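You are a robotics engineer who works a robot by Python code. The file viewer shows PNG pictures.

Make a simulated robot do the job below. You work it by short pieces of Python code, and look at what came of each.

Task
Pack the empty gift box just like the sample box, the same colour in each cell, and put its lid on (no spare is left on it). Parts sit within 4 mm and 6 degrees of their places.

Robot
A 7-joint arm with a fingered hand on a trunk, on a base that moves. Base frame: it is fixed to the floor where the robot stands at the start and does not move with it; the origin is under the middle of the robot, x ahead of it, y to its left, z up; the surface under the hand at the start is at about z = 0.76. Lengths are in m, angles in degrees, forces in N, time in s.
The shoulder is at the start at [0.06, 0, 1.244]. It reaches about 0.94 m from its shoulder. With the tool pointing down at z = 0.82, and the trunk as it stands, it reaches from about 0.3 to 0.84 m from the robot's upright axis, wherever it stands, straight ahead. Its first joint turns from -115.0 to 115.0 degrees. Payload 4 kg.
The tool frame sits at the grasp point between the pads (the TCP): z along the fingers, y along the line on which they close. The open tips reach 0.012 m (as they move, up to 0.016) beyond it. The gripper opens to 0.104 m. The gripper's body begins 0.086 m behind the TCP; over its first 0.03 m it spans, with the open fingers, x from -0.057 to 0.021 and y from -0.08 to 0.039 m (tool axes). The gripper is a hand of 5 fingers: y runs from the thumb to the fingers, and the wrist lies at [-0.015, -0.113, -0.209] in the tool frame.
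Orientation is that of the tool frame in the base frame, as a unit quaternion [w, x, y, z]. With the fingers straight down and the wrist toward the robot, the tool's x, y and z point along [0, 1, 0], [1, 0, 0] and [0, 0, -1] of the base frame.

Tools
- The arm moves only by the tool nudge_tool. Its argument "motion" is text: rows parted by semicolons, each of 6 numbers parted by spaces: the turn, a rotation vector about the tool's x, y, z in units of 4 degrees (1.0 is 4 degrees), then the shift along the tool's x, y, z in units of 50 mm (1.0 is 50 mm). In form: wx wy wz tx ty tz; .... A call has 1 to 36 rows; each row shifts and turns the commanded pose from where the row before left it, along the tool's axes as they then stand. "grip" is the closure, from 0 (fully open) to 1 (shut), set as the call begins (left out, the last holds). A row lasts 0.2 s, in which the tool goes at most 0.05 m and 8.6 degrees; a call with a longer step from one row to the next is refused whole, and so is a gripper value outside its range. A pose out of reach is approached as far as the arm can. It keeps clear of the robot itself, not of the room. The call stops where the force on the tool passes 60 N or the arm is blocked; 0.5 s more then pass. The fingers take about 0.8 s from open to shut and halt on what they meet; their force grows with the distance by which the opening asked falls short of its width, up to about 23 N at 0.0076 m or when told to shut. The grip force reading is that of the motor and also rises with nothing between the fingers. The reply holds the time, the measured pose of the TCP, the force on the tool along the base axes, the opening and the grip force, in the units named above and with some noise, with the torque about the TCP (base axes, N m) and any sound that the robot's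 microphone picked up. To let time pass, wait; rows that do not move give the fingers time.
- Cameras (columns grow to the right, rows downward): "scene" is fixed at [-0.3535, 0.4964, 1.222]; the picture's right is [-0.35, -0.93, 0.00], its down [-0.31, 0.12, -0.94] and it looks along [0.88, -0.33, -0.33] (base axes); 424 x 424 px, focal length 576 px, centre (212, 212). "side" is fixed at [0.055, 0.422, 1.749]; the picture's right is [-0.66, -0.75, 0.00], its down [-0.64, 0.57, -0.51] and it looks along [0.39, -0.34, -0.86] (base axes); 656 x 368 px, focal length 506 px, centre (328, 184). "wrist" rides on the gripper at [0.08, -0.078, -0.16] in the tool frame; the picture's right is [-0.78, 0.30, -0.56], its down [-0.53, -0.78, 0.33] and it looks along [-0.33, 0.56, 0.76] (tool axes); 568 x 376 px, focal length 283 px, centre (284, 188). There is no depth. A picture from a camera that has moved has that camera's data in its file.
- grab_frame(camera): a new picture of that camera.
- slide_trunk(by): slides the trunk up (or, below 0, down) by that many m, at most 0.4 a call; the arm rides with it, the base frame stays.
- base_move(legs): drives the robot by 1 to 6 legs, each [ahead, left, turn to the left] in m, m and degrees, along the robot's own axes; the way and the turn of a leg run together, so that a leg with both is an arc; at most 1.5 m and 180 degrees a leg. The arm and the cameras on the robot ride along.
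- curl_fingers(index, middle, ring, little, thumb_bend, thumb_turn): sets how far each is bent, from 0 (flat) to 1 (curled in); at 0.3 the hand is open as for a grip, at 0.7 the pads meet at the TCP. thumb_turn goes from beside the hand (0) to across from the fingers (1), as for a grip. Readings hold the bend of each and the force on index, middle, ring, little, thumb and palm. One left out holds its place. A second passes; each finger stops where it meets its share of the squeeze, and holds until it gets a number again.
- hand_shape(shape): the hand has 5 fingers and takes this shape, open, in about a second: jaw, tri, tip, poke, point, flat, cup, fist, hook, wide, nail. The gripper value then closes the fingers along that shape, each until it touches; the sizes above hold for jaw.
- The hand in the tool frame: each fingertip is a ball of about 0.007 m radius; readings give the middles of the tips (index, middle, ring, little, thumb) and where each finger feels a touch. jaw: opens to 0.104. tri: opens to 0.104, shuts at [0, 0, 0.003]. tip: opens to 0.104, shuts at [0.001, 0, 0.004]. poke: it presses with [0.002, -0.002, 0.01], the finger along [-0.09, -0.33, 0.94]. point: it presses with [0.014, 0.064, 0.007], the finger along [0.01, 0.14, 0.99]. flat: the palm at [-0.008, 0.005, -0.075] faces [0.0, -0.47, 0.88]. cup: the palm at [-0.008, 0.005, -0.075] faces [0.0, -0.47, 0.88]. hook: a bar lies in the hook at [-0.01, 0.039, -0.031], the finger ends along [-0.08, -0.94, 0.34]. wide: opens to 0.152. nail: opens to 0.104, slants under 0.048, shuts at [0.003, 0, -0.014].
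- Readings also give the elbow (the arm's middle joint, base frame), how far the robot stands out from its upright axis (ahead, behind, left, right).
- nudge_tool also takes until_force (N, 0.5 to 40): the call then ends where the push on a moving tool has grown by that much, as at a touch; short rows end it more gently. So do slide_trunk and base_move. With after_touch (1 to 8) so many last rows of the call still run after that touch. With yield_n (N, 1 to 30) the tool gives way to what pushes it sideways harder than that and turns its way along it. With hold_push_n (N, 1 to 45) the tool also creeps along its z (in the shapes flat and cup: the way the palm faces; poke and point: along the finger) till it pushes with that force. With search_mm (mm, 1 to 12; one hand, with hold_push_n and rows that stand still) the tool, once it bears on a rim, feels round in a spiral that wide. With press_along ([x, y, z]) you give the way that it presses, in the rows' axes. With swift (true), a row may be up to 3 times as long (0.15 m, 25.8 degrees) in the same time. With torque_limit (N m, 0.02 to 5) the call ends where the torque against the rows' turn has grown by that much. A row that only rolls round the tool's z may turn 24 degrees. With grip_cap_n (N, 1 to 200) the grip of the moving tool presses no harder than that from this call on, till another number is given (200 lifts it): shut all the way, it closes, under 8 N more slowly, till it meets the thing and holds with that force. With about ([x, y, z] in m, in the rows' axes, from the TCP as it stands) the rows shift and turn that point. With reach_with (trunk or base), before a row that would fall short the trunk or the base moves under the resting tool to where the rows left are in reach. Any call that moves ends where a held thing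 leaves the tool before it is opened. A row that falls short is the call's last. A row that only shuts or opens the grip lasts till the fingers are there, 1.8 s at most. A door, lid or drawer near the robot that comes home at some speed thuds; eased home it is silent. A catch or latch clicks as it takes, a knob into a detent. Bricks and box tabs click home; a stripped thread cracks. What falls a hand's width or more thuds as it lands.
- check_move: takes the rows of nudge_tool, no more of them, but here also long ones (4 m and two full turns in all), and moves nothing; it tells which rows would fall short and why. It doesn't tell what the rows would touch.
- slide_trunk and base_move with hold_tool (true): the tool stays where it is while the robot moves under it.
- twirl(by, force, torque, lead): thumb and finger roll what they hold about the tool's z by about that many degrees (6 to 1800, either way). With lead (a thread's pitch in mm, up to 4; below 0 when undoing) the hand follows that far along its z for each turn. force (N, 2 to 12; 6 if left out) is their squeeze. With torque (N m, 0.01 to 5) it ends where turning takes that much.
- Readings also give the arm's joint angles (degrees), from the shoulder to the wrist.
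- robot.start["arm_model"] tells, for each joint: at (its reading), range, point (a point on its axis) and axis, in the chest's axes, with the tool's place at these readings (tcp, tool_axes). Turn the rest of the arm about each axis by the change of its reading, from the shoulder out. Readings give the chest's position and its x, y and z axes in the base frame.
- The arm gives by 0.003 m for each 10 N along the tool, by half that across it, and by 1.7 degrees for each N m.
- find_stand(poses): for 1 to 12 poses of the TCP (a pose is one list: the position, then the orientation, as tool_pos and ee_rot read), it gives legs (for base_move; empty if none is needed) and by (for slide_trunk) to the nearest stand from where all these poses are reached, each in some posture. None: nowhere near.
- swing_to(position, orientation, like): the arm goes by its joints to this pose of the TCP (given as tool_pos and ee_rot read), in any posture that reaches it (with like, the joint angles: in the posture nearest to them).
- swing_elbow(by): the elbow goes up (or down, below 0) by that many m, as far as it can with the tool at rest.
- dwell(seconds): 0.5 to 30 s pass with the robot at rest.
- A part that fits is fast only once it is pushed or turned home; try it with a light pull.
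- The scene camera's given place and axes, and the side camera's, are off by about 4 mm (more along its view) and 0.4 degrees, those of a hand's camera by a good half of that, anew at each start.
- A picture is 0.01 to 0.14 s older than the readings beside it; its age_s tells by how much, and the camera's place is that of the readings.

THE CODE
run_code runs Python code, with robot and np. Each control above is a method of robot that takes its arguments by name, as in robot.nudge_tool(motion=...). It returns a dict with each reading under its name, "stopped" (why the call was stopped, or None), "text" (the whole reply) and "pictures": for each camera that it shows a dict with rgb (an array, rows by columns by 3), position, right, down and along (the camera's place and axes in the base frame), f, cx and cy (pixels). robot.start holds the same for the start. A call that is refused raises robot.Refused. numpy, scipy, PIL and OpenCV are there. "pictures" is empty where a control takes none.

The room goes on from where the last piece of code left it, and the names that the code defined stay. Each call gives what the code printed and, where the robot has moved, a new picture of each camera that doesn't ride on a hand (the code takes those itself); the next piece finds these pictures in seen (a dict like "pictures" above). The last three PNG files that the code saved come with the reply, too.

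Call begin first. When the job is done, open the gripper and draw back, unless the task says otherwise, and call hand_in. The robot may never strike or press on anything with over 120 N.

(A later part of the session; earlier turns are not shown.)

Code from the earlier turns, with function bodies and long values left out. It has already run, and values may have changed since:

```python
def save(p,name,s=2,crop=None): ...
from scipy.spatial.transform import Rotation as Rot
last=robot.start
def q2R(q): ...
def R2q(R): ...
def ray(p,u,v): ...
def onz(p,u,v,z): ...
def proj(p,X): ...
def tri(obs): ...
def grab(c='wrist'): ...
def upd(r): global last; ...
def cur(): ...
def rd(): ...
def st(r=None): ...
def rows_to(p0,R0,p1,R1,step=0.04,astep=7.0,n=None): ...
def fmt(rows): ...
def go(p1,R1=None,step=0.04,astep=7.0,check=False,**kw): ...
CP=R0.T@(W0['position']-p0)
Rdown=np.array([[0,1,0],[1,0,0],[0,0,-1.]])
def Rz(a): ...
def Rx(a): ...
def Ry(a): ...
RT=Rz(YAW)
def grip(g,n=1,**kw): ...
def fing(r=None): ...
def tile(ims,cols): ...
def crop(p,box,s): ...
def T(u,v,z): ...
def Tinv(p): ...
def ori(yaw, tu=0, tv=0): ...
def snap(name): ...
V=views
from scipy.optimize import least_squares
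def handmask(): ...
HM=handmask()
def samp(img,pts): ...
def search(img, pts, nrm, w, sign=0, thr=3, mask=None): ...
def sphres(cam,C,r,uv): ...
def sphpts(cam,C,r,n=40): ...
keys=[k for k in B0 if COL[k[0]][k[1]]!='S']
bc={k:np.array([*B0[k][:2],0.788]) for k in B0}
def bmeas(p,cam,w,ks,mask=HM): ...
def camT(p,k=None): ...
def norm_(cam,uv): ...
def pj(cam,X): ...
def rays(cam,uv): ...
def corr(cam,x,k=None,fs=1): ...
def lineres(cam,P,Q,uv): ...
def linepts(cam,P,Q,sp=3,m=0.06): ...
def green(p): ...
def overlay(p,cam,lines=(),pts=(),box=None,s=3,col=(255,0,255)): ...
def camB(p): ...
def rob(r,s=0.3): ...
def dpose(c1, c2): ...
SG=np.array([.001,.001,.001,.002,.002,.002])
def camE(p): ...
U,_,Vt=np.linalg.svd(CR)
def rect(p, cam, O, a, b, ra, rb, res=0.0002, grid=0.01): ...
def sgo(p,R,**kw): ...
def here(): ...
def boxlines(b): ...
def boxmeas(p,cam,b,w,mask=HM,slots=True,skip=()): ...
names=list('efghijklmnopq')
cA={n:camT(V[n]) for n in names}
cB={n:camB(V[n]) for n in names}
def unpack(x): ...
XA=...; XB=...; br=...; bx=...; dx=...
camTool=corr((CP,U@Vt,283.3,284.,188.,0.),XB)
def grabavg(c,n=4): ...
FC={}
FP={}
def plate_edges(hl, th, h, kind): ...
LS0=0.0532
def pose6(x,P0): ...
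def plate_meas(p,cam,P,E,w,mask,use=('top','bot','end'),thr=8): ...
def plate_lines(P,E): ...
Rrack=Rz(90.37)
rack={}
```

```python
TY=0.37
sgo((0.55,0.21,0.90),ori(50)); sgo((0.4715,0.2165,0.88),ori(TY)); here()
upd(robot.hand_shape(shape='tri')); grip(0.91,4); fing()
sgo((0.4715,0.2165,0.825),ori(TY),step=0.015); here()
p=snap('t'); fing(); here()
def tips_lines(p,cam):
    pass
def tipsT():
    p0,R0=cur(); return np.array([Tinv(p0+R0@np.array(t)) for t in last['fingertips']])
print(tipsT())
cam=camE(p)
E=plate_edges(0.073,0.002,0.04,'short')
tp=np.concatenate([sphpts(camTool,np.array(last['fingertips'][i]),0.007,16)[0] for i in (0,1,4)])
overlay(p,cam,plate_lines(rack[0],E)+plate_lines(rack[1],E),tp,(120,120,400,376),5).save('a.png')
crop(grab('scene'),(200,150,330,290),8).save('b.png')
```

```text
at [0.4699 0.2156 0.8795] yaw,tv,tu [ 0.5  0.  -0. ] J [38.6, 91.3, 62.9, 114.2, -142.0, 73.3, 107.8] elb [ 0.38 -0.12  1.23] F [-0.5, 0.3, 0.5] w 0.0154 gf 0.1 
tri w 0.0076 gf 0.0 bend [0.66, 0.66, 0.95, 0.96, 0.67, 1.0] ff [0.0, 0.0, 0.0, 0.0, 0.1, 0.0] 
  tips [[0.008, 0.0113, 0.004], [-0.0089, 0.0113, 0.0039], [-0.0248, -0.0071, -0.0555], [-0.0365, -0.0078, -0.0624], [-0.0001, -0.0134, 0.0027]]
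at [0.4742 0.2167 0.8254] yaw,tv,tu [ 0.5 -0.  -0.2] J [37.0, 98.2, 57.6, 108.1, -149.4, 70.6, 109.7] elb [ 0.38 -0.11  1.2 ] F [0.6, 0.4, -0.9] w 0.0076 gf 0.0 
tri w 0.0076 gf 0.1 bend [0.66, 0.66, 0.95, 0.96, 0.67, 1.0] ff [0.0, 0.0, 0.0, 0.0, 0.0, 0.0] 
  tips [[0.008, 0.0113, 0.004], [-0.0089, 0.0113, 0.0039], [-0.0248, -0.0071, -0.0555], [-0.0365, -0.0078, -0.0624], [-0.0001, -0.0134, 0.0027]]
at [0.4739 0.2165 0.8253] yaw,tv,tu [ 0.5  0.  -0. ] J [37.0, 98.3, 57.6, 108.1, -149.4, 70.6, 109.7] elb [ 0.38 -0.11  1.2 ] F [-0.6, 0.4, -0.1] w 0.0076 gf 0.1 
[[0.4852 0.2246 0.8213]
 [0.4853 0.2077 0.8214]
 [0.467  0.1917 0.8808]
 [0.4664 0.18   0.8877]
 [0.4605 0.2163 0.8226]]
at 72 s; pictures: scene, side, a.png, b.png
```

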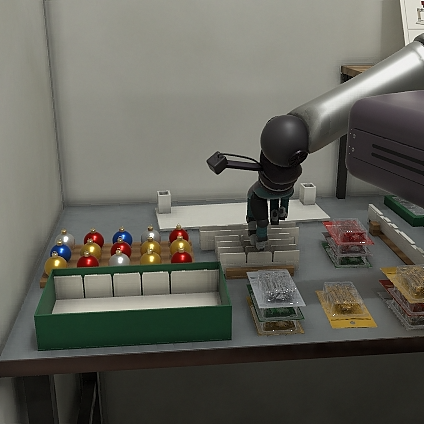

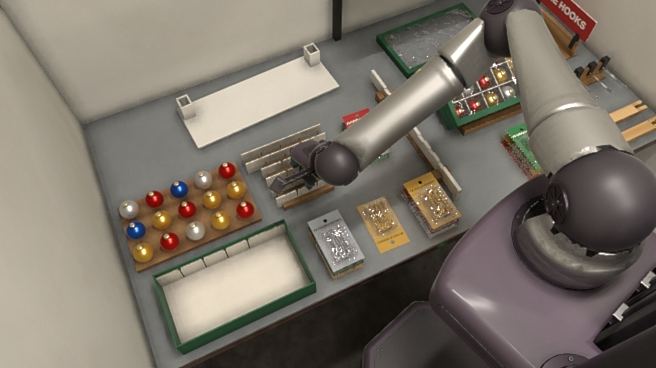

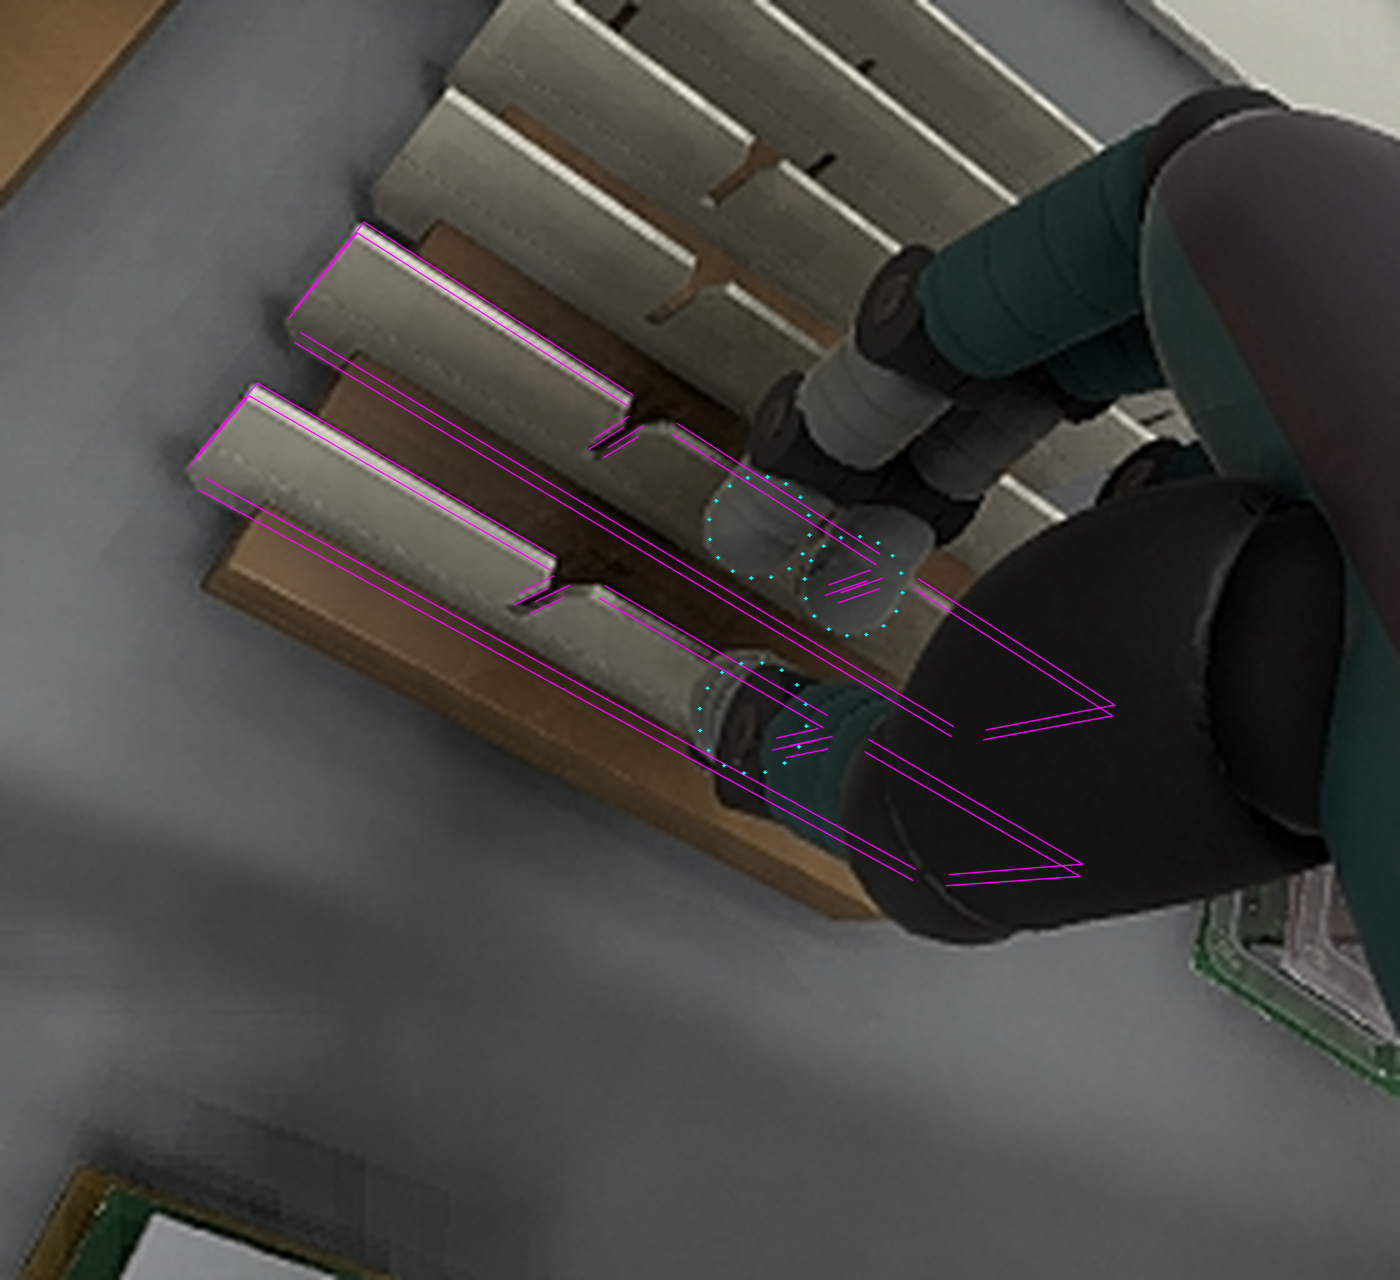

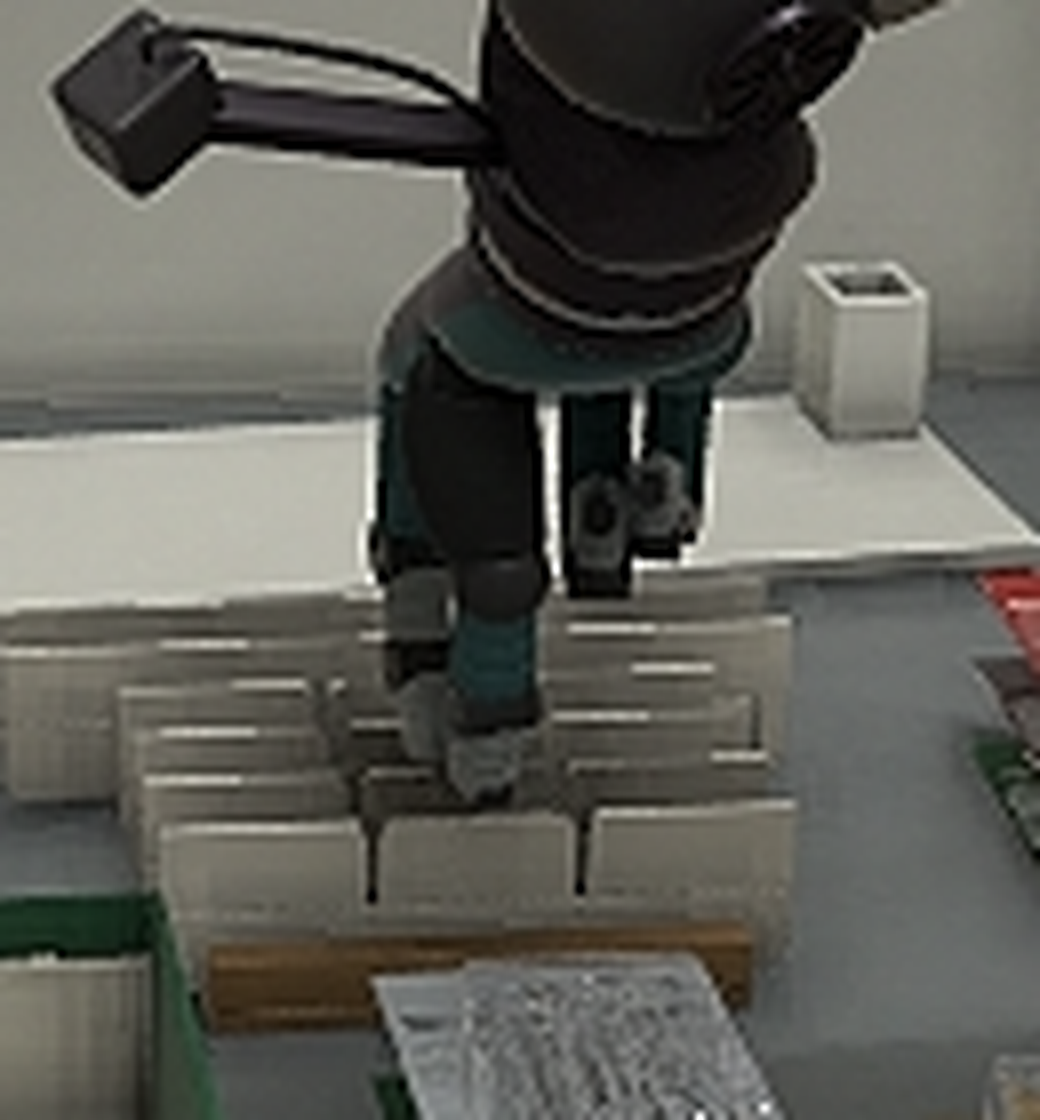

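```python
def toolE(p):
    # true tool pose (table frame) from a camera estimate
    cam=p.get('cam') or camE(p); R=cam[1]@camTool[1].T; return cam[0]-R@camTool[0],R
def rel(dp,dR=None,step=0.02,astep=5,n=None,about=None,**kw):
    p0,R0=cur(); dR=np.eye(3) if dR is None else dR
    R1=RT@dR@RT.T@R0; p1=p0+RT@np.array(dp,float)
    if about is not None:
        a=RT@np.array(about); p1=a+RT@dR@RT.T@(p0-a)+RT@np.array(dp,float)
    rows=rows_to(p0,R0,p1,R1,step,astep,n)
    r=upd(robot.nudge_tool(motion=fmt(rows),**kw))
    if r['stopped']: print('STOPPED',r['stopped'])
    return r
def fine(p,R,tol=0.0005,it=4,verbose=False):
    for i in range(it):
        q=snap('t'); p0,R0=toolE(q); e=np.array(p)-p0; dR=RT.T@R@R0.T; a=np.degrees(Rot.from_matrix(dR).as_rotvec())
        if verbose: print('err',e*1000,a)
        if np.abs(e).max()<tol and np.abs(a).max()<0.25: break
        if i<it-1: rel(e,dR)
    print('fine err',(e*1000).round(2),a.round(2)); return q
fine((0.4715,0.2165,0.820),ori(TY),verbose=True)
r=rel([0,0,-0.0165],step=0.004,until_force=3); here(); fing()
p=snap('t'); print(toolE(p)[0])
overlay(p,camE(p),plate_lines(rack[0],E),[],(120,120,400,376),5).save('a.png')
```

```text
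err [-2.1331  0.369  -5.8825] [ 0.0451 -0.0208 -0.1011]
err [-0.0732  0.1469 -0.5278] [ 0.0609 -0.0039 -0.1254]
err [-0.0897 -0.0464 -0.8078] [-0.2827 -0.0359  0.3683]
err [1.3305 0.4023 0.5306] [ 0.2788  0.3114 -0.1005]
fine err [1.33 0.4  0.53] [ 0.28  0.31 -0.1 ]
STOPPED stopped in row 5: the force on the tool changed by as much as was asked; the commanded pose now lies on the row's line, as far along as the tool got
at [0.4714 0.2164 0.8074] yaw,tv,tu [ 0.5 -0.3 -0.2] J [36.2, 100.2, 55.6, 106.4, -152.1, 70.1, 111.5] elb [ 0.38 -0.11  1.18] F [-0.6, 0.3, 0.0] w 0.0082 gf 0.0 stopped in row 5: the force on the tool changed by as much as was asked; the commanded pose now lies on the row's line, as far along as the tool got
tri w 0.0082 gf 0.0 bend [0.66, 0.67, 0.95, 0.96, 0.67, 1.0] ff [0.0, 0.4, 0.0, 0.1, 0.0, 0.0] 
  tips [[0.008, 0.0113, 0.004], [-0.009, 0.0127, 0.0027], [-0.0248, -0.0071, -0.0555], [-0.0365, -0.0078, -0.0624], [-0.0001, -0.0134, 0.0027]]
[0.4706 0.2164 0.8072]
at 78 s; pictures: scene, side, a.png
```

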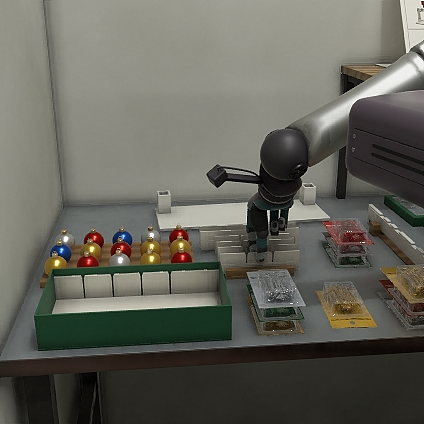

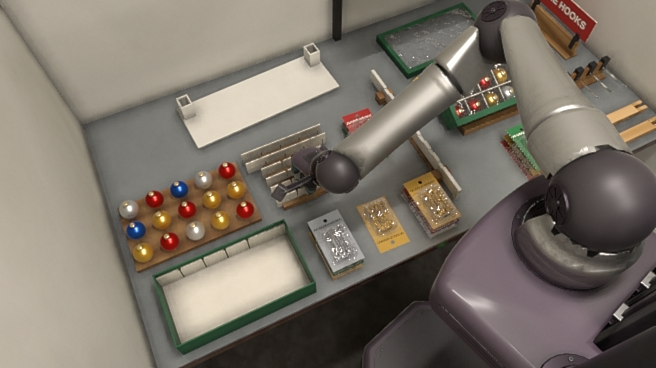

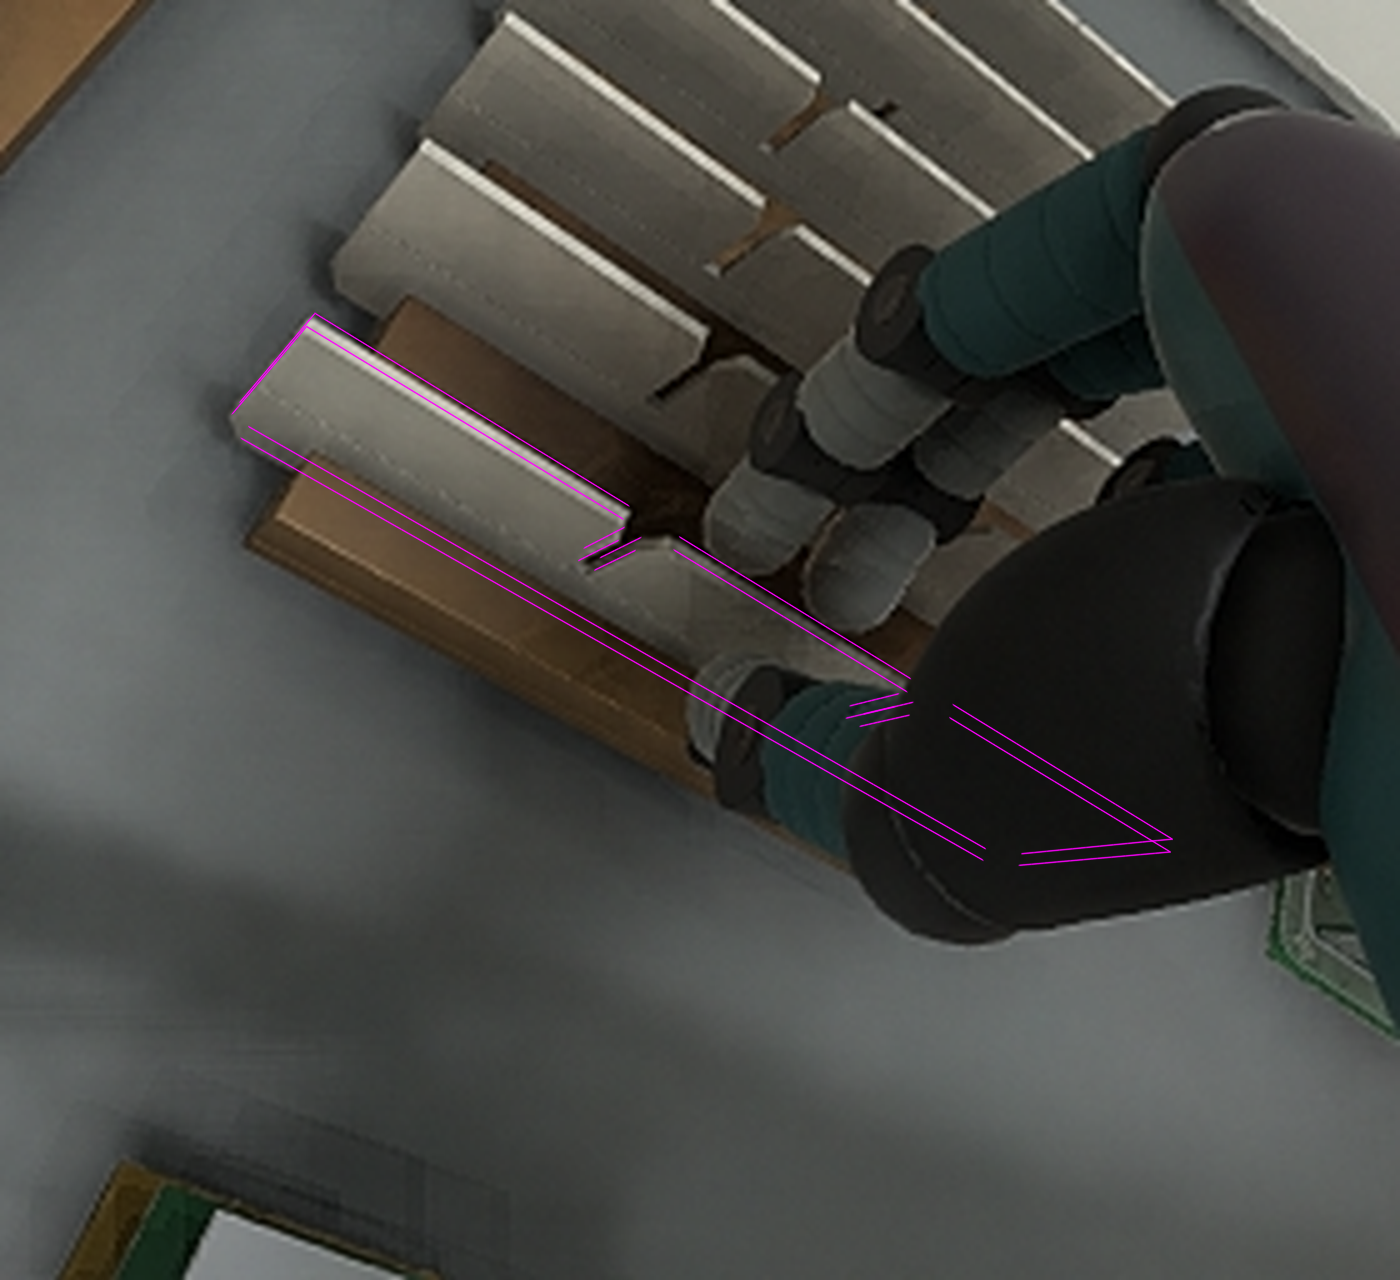

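```python
print(rd()['text'])
crop(grabavg('side'),(240,110,380,220),9).save('a.png')
```

```text
time: 78.5
tool_pos: [0.5122, 0.0816, 0.8076]
ee_rot: [0.003, 0.794, 0.608, -0.001]
wrist_force: [-0.3, 0.0, 0.1]
mean force: [-0.48, -0.03, 0.97]
torque: [-0.04, 0.02, -0.01]
gripper_width: 0.0079
gripper_force: 0.0
shape: tri
bend: [0.66, 0.66, 0.95, 0.96, 0.67, 1.0]
finger forces: [0.0, 0.8, 0.0, 0.0, 0.1, 0.1]
fingertips: [[0.008, 0.0113, 0.004], [-0.009, 0.0121, 0.0038], [-0.0248, -0.0071, -0.0555], [-0.0365, -0.0078, -0.0624], [-0.0001, -0.0134, 0.0027]]
touch: [-, [-0.0081, 0.0294, 0.0013], -, -, -]
joint angles: [36.2, 100.2, 55.6, 106.5, -152.1, 70.1, 111.5]
elbow: [0.3387, -0.205, 1.1827]
trunk travel left (down, up): [-0.827, 0.163]
robot x, y, heading: [0.0019, -0.0012, 0.0]
stands out: [0.561, 0.276, 0.276, 0.282]
chest position: [0.0018, 0.0001, 1.2468]
chest axes: [[1.0, 0.0, -0.0015], [0.0, 1.0, -0.0003], [0.0015, 0.0003, 1.0]]
at 79 s; pictures: scene, side, a.png
```

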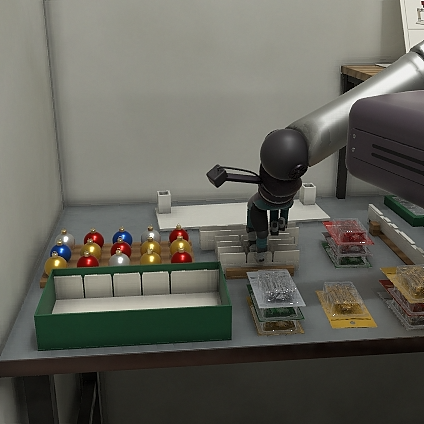

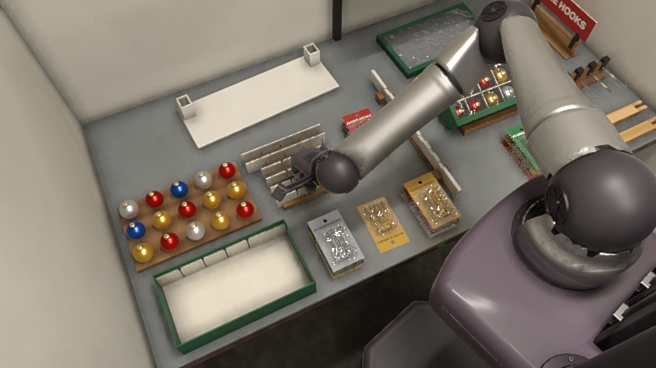

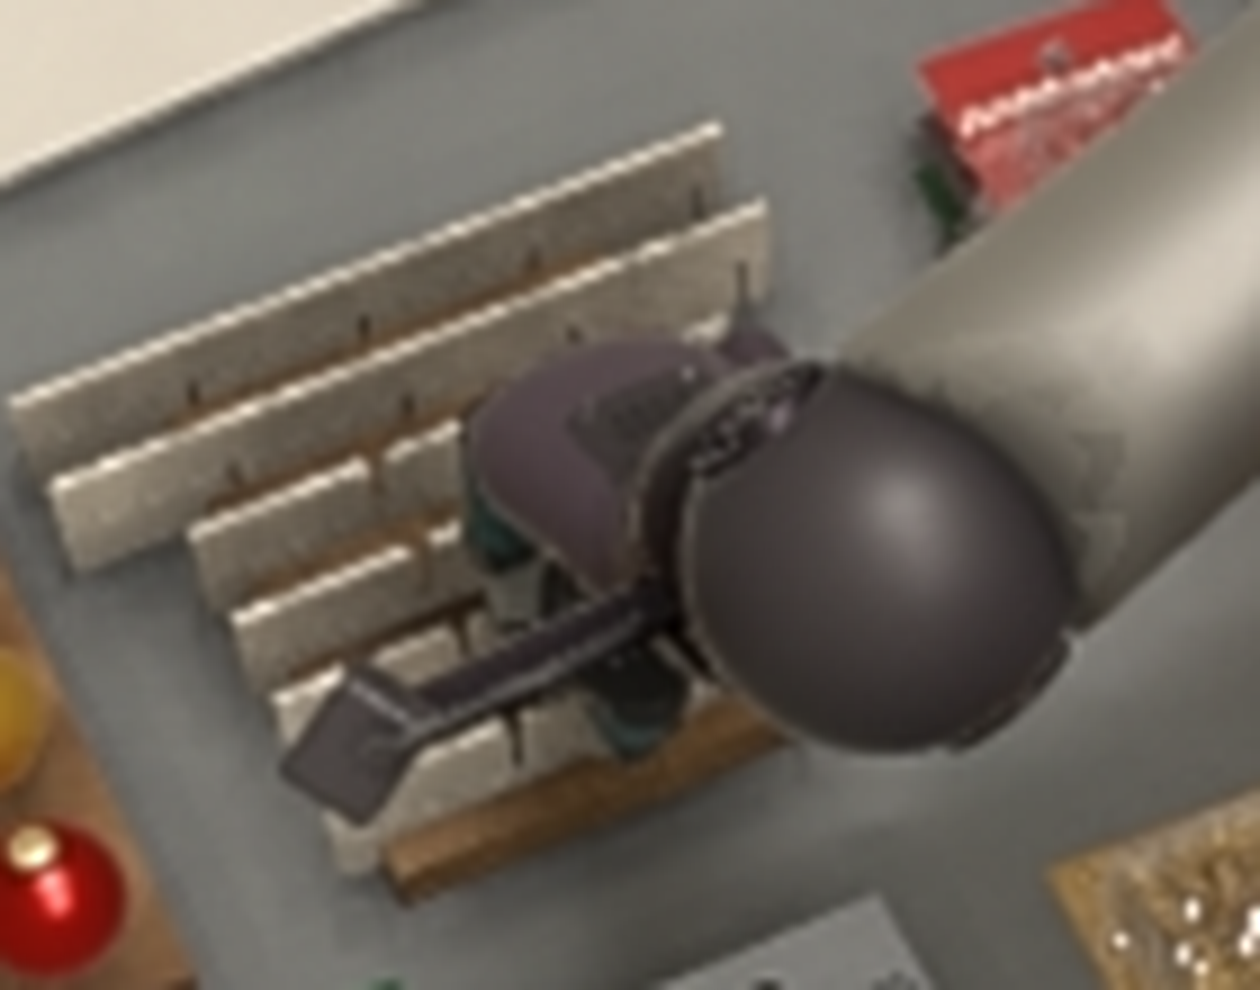

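```python
rel([0,0,0.03],step=0.01); here()
upd(robot.swing_elbow(by=0.15)); here()
def oriH(yaw,phi=8):  # tilt about the tool's own x so that the fingers' side rises
    return RT@Rz(yaw)@Ry(-phi)@Rdown
sgo((0.4715,0.2165,0.835),oriH(TY)); here()
print(go(T(0.4715,0.2165,0.80),oriH(TY),check=True))
grip(0.935,4); fing()
```

```text
at [0.4713 0.2167 0.8372] yaw,tv,tu [ 0.5 -0.3 -0.2] J [36.8, 96.8, 57.9, 109.7, -148.7, 71.5, 110.5] elb [ 0.38 -0.11  1.21] F [0.1, -0.1, 0.1] w 0.0076 gf 0.0 
at [0.4713 0.2166 0.8376] yaw,tv,tu [ 0.3 -0.3 -0.2] J [11.6, 72.0, 29.7, 109.8, -139.3, 50.2, 143.0] elb [0.39 0.04 1.36] F [0.4, 0.1, 0.6] w 0.0076 gf 0.0 
at [0.4702 0.2169 0.8346] yaw,tv,tu [ 0.4 -7.9  0.1] J [10.4, 75.5, 29.0, 111.6, -147.6, 60.8, 150.1] elb [0.4  0.05 1.33] F [0.4, 0.0, 0.0] w 0.0076 gf 0.1 
every row is in reach
fingertips at the last pose, as now bent (base frame): [[0.526, 0.086, 0.798], [0.522, 0.069, 0.798], [0.492, 0.06, 0.854], [0.487, 0.049, 0.86], [0.501, 0.084, 0.795]]
tri w 0.006 gf 0.1 bend [0.67, 0.67, 0.95, 0.96, 0.67, 1.0] ff [0.0, 0.0, 0.0, 0.0, 0.0, 0.0] 
  tips [[0.008, 0.0113, 0.004], [-0.0092, 0.0113, 0.0046], [-0.0248, -0.0071, -0.0555], [-0.0365, -0.0078, -0.0624], [-0.0002, -0.0121, 0.0034]]
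at 83 s; pictures: scene, side
```

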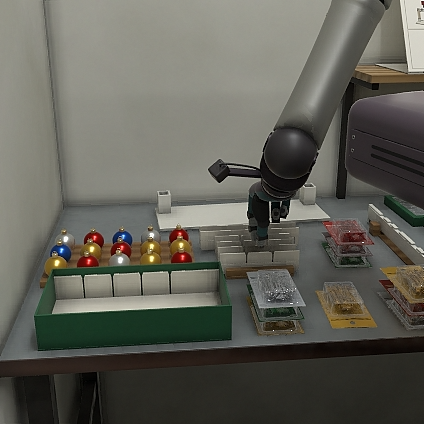

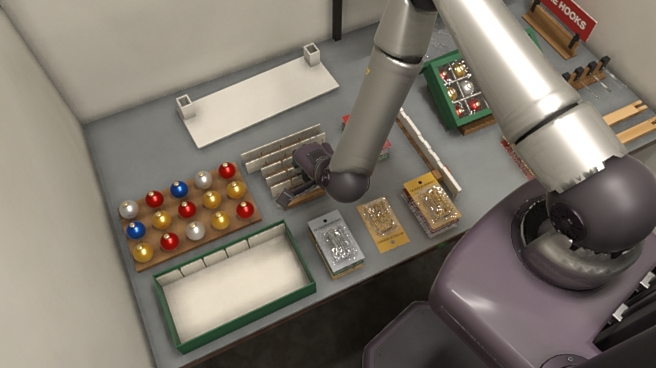

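```python
def touch(r=None):
    t=(r or last)['text']; return [l for l in t.split('\n') if l.startswith('touch') or 'sound' in l or 'heard' in l]
q=fine((0.4703,0.2165,0.820),oriH(TY),tol=0.0007,it=3)
z=toolE(q)[0][2]
r=rel([0,0,0.8035-z],step=0.004,until_force=3); here(); fing(); print(touch())
p=snap('t'); print(toolE(p)[0]); print(tipsT()[[0,1,4]])
overlay(p,camE(p),plate_lines(rack[0],E),[],(120,120,400,376),4).save('a.png')
```

```text
fine err [ 0.18  0.13 -0.6 ] [0.01 0.   0.03]
at [0.47   0.2156 0.8036] yaw,tv,tu [ 0.4 -7.9  0. ] J [9.6, 80.5, 27.7, 108.1, -150.1, 61.7, 151.3] elb [0.4  0.05 1.3 ] F [0.5, 0.4, 0.0] w 0.006 gf 0.0 
tri w 0.006 gf 0.0 bend [0.67, 0.67, 0.95, 0.96, 0.67, 1.0] ff [0.0, 0.0, 0.0, 0.1, 0.1, 0.1] 
  tips [[0.008, 0.0113, 0.004], [-0.0092, 0.0113, 0.0046], [-0.0248, -0.0071, -0.0555], [-0.0365, -0.0078, -0.0624], [-0.0002, -0.0121, 0.0034]]
[]
[0.4695 0.2164 0.8037]
[[0.4817 0.2237 0.8012]
 [0.4819 0.2065 0.8006]
 [0.4585 0.2154 0.7986]]
at 88 s; pictures: scene, side, a.png
```

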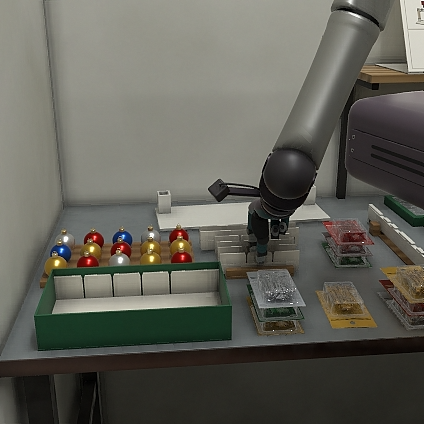

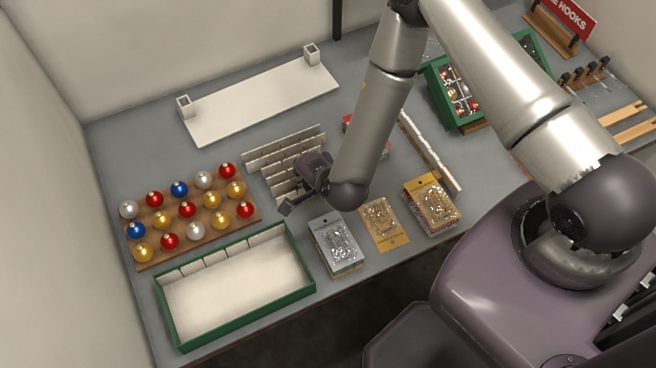

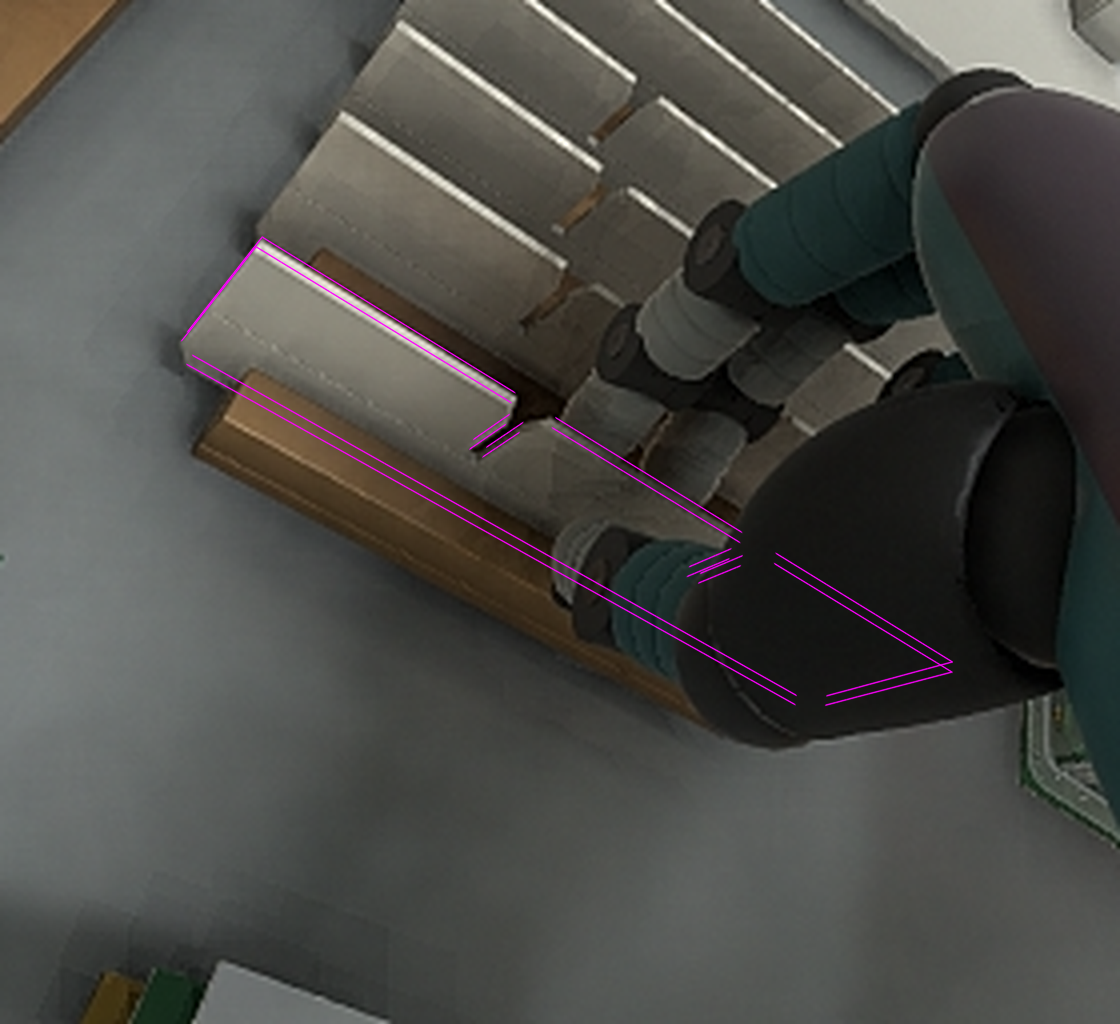

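```python
rel([0.0005,0,-0.0005],Ry(3),astep=1,until_force=3); fing(); print(touch())
grip(1.0,6,grip_cap_n=10); fing(); print(touch()); here(); print(tipsT()[[0,1,4]])
p=snap('t'); print(toolE(p)[0],last['text'])
overlay(p,camE(p),plate_lines(rack[0],E),[],(120,120,400,376),4).save('a.png')
```

```text
tri w 0.006 gf 0.1 bend [0.67, 0.67, 0.95, 0.96, 0.67, 1.0] ff [0.1, 0.3, 0.0, 0.0, 0.0, 0.1] 
  tips [[0.008, 0.0113, 0.004], [-0.0091, 0.0096, 0.0039], [-0.0248, -0.0071, -0.0555], [-0.0365, -0.0078, -0.0624], [-0.0002, -0.0121, 0.0034]]
[]
tri w 0.0002 gf 9.9 bend [0.7, 0.7, 1.0, 1.0, 0.7, 1.0] ff [5.2, 4.6, 0.0, 0.1, 9.5, 0.1] 
  tips [[0.009, 0.005, 0.0049], [-0.009, 0.0047, 0.0047], [-0.0252, -0.0075, -0.0636], [-0.0355, -0.0074, -0.0686], [0.0006, -0.0074, 0.003]]
['touch: [[0.0086, 0.0, 0.0038], [-0.009, 0.0, 0.0041], -, -, [0.0, -0.0019, 0.0022]]']
at [0.4709 0.2164 0.8028] yaw,tv,tu [ 0.5 -5.3  0. ] J [10.4, 79.4, 28.0, 107.5, -148.1, 57.7, 149.2] elb [0.4  0.05 1.31] F [0.9, -0.1, -0.2] w 0.0002 gf 9.9 
[[0.4763 0.2255 0.7984]
 [0.4761 0.2075 0.7986]
 [0.4639 0.217  0.7991]]
[0.471  0.2164 0.8033] time: 91.3
tool_pos: [0.5117, 0.0818, 0.8028]
ee_rot: [0.037, 0.793, 0.607, 0.028]
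wrist_force: [0.6, -0.5, -0.8]
mean force: [0.42, -0.4, 0.31]
torque: [0.01, 0.01, 0.02]
gripper_width: 0.0002
gripper_force: 9.9
shape: tri
bend: [0.7, 0.7, 1.0, 1.0, 0.7, 1.0]
finger forces: [5.2, 4.7, 0.0, 0.0, 9.5, 0.1]
fingertips: [[0.009, 0.005, 0.0049], [-0.009, 0.0047, 0.0047], [-0.0245, -0.0067, -0.0656], [-0.0373, -0.0062, -0.0703], [0.0006, -0.0074, 0.003]]
touch: [[0.0089, -0.0005, 0.004], [-0.0091, -0.0003, 0.0044], -, -, [-0.0001, -0.0021, 0.004]]
joint angles: [10.4, 79.4, 28.0, 107.5, -148.1, 57.7, 149.2]
elbow: [0.3963, -0.0639, 1.312]
trunk travel left (down, up): [-0.827, 0.163]
robot x, y, heading: [0.0019, -0.0012, 0.0]
stands out: [0.553, 0.276, 0.276, 0.276]
chest position: [0.0026, -0.0002, 1.247]
chest axes: [[1.0, 0.0, -0.0018], [0.0, 1.0, -0.0006], [0.0018, 0.0006, 1.0]]
at 91 s; pictures: scene, side, a.png
```

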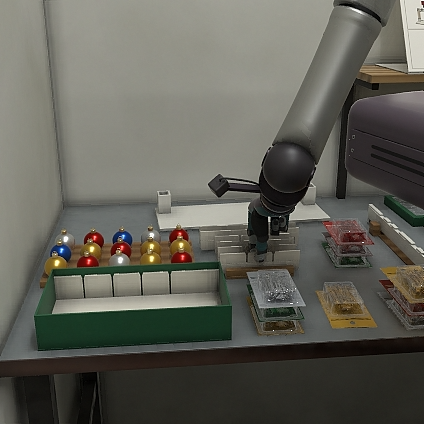

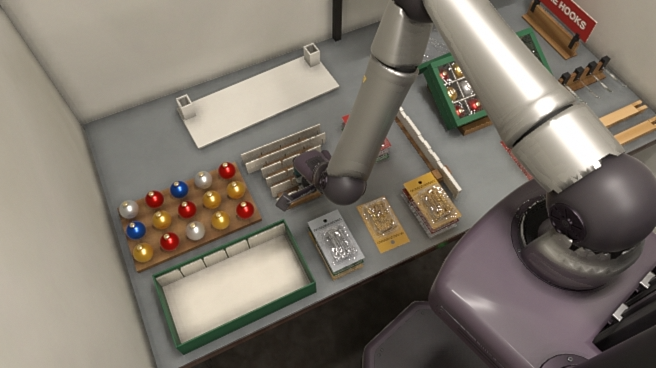

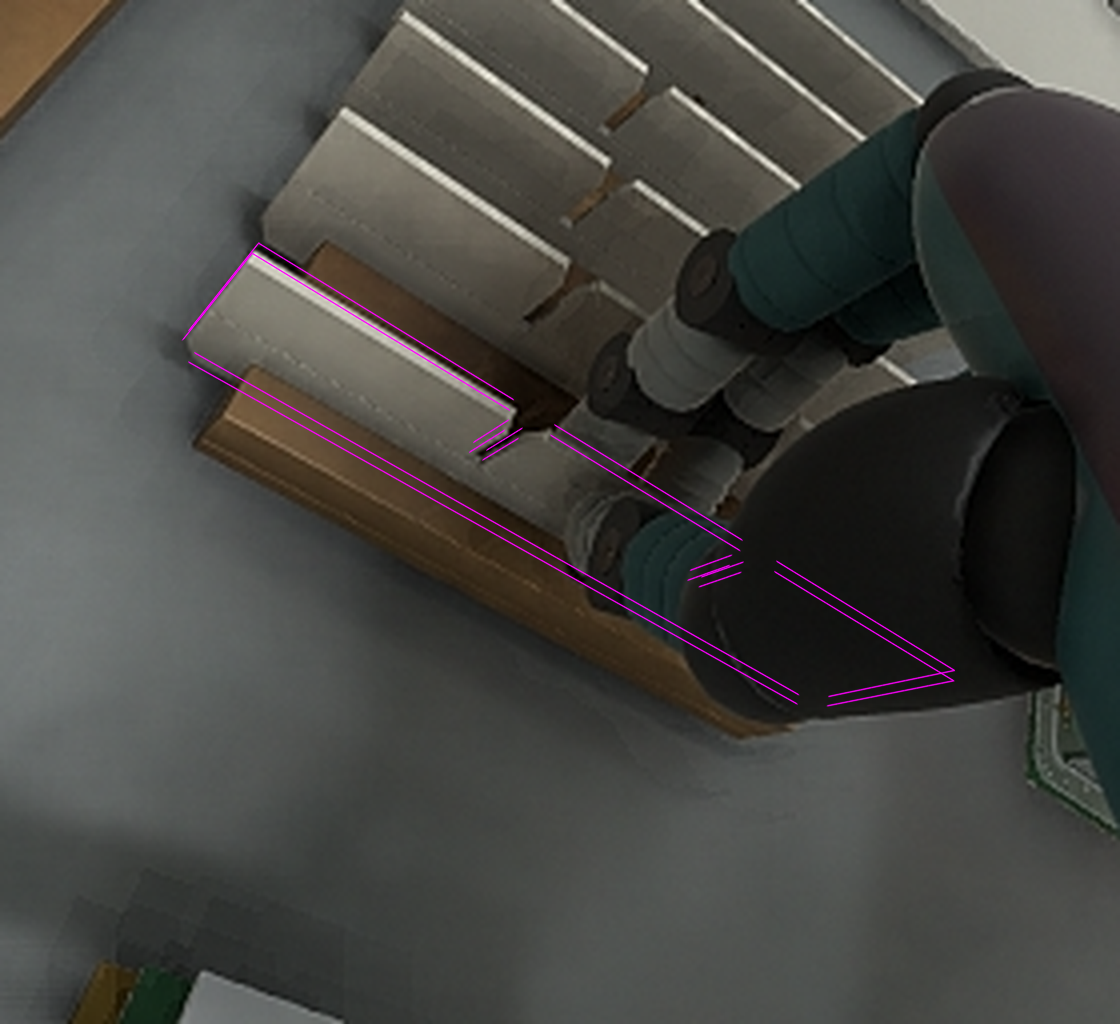

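```python
rel([0.0005,0,0.02],step=0.003,until_force=5); here(); fing()
rel([0,0,0.05],step=0.01); here(); fing(); print(touch())
p=snap('t'); save(p,'a.png',4,(120,120,420,376))
crop(grabavg('scene'),(190,150,330,290),8).save('b.png')
```

```text
at [0.4701 0.2173 0.8228] yaw,tv,tu [ 0.5 -5.3  0. ] J [10.9, 76.3, 29.0, 109.7, -146.2, 57.3, 148.2] elb [0.4  0.04 1.33] F [-0.5, 0.1, -0.2] w 0.0002 gf 10.1 
tri w 0.0002 gf 10.1 bend [0.7, 0.7, 1.0, 1.0, 0.7, 1.0] ff [5.1, 4.5, 0.0, 0.0, 9.5, 0.0] 
  tips [[0.009, 0.005, 0.0049], [-0.009, 0.0047, 0.0047], [-0.0247, -0.0031, -0.0662], [-0.0368, -0.0048, -0.07], [0.0006, -0.0074, 0.003]]
at [0.4705 0.2161 0.8732] yaw,tv,tu [ 0.5 -5.3  0. ] J [11.7, 67.8, 31.0, 114.7, -141.1, 55.2, 146.0] elb [0.38 0.04 1.38] F [0.1, -0.2, 0.6] w 0.0002 gf 10.0 
tri w 0.0002 gf 10.0 bend [0.7, 0.7, 1.0, 1.0, 0.7, 1.0] ff [5.1, 4.5, 0.0, 0.0, 9.7, 0.0] 
  tips [[0.009, 0.005, 0.0049], [-0.009, 0.0047, 0.0047], [-0.0247, -0.0031, -0.0662], [-0.0368, -0.0048, -0.07], [0.0006, -0.0074, 0.003]]
['touch: [[0.0091, 0.0005, 0.0041], [-0.0087, 0.0002, 0.0039], -, -, [0.001, -0.0014, 0.003]]']
at 95 s; pictures: scene, side, a.png, b.png
```

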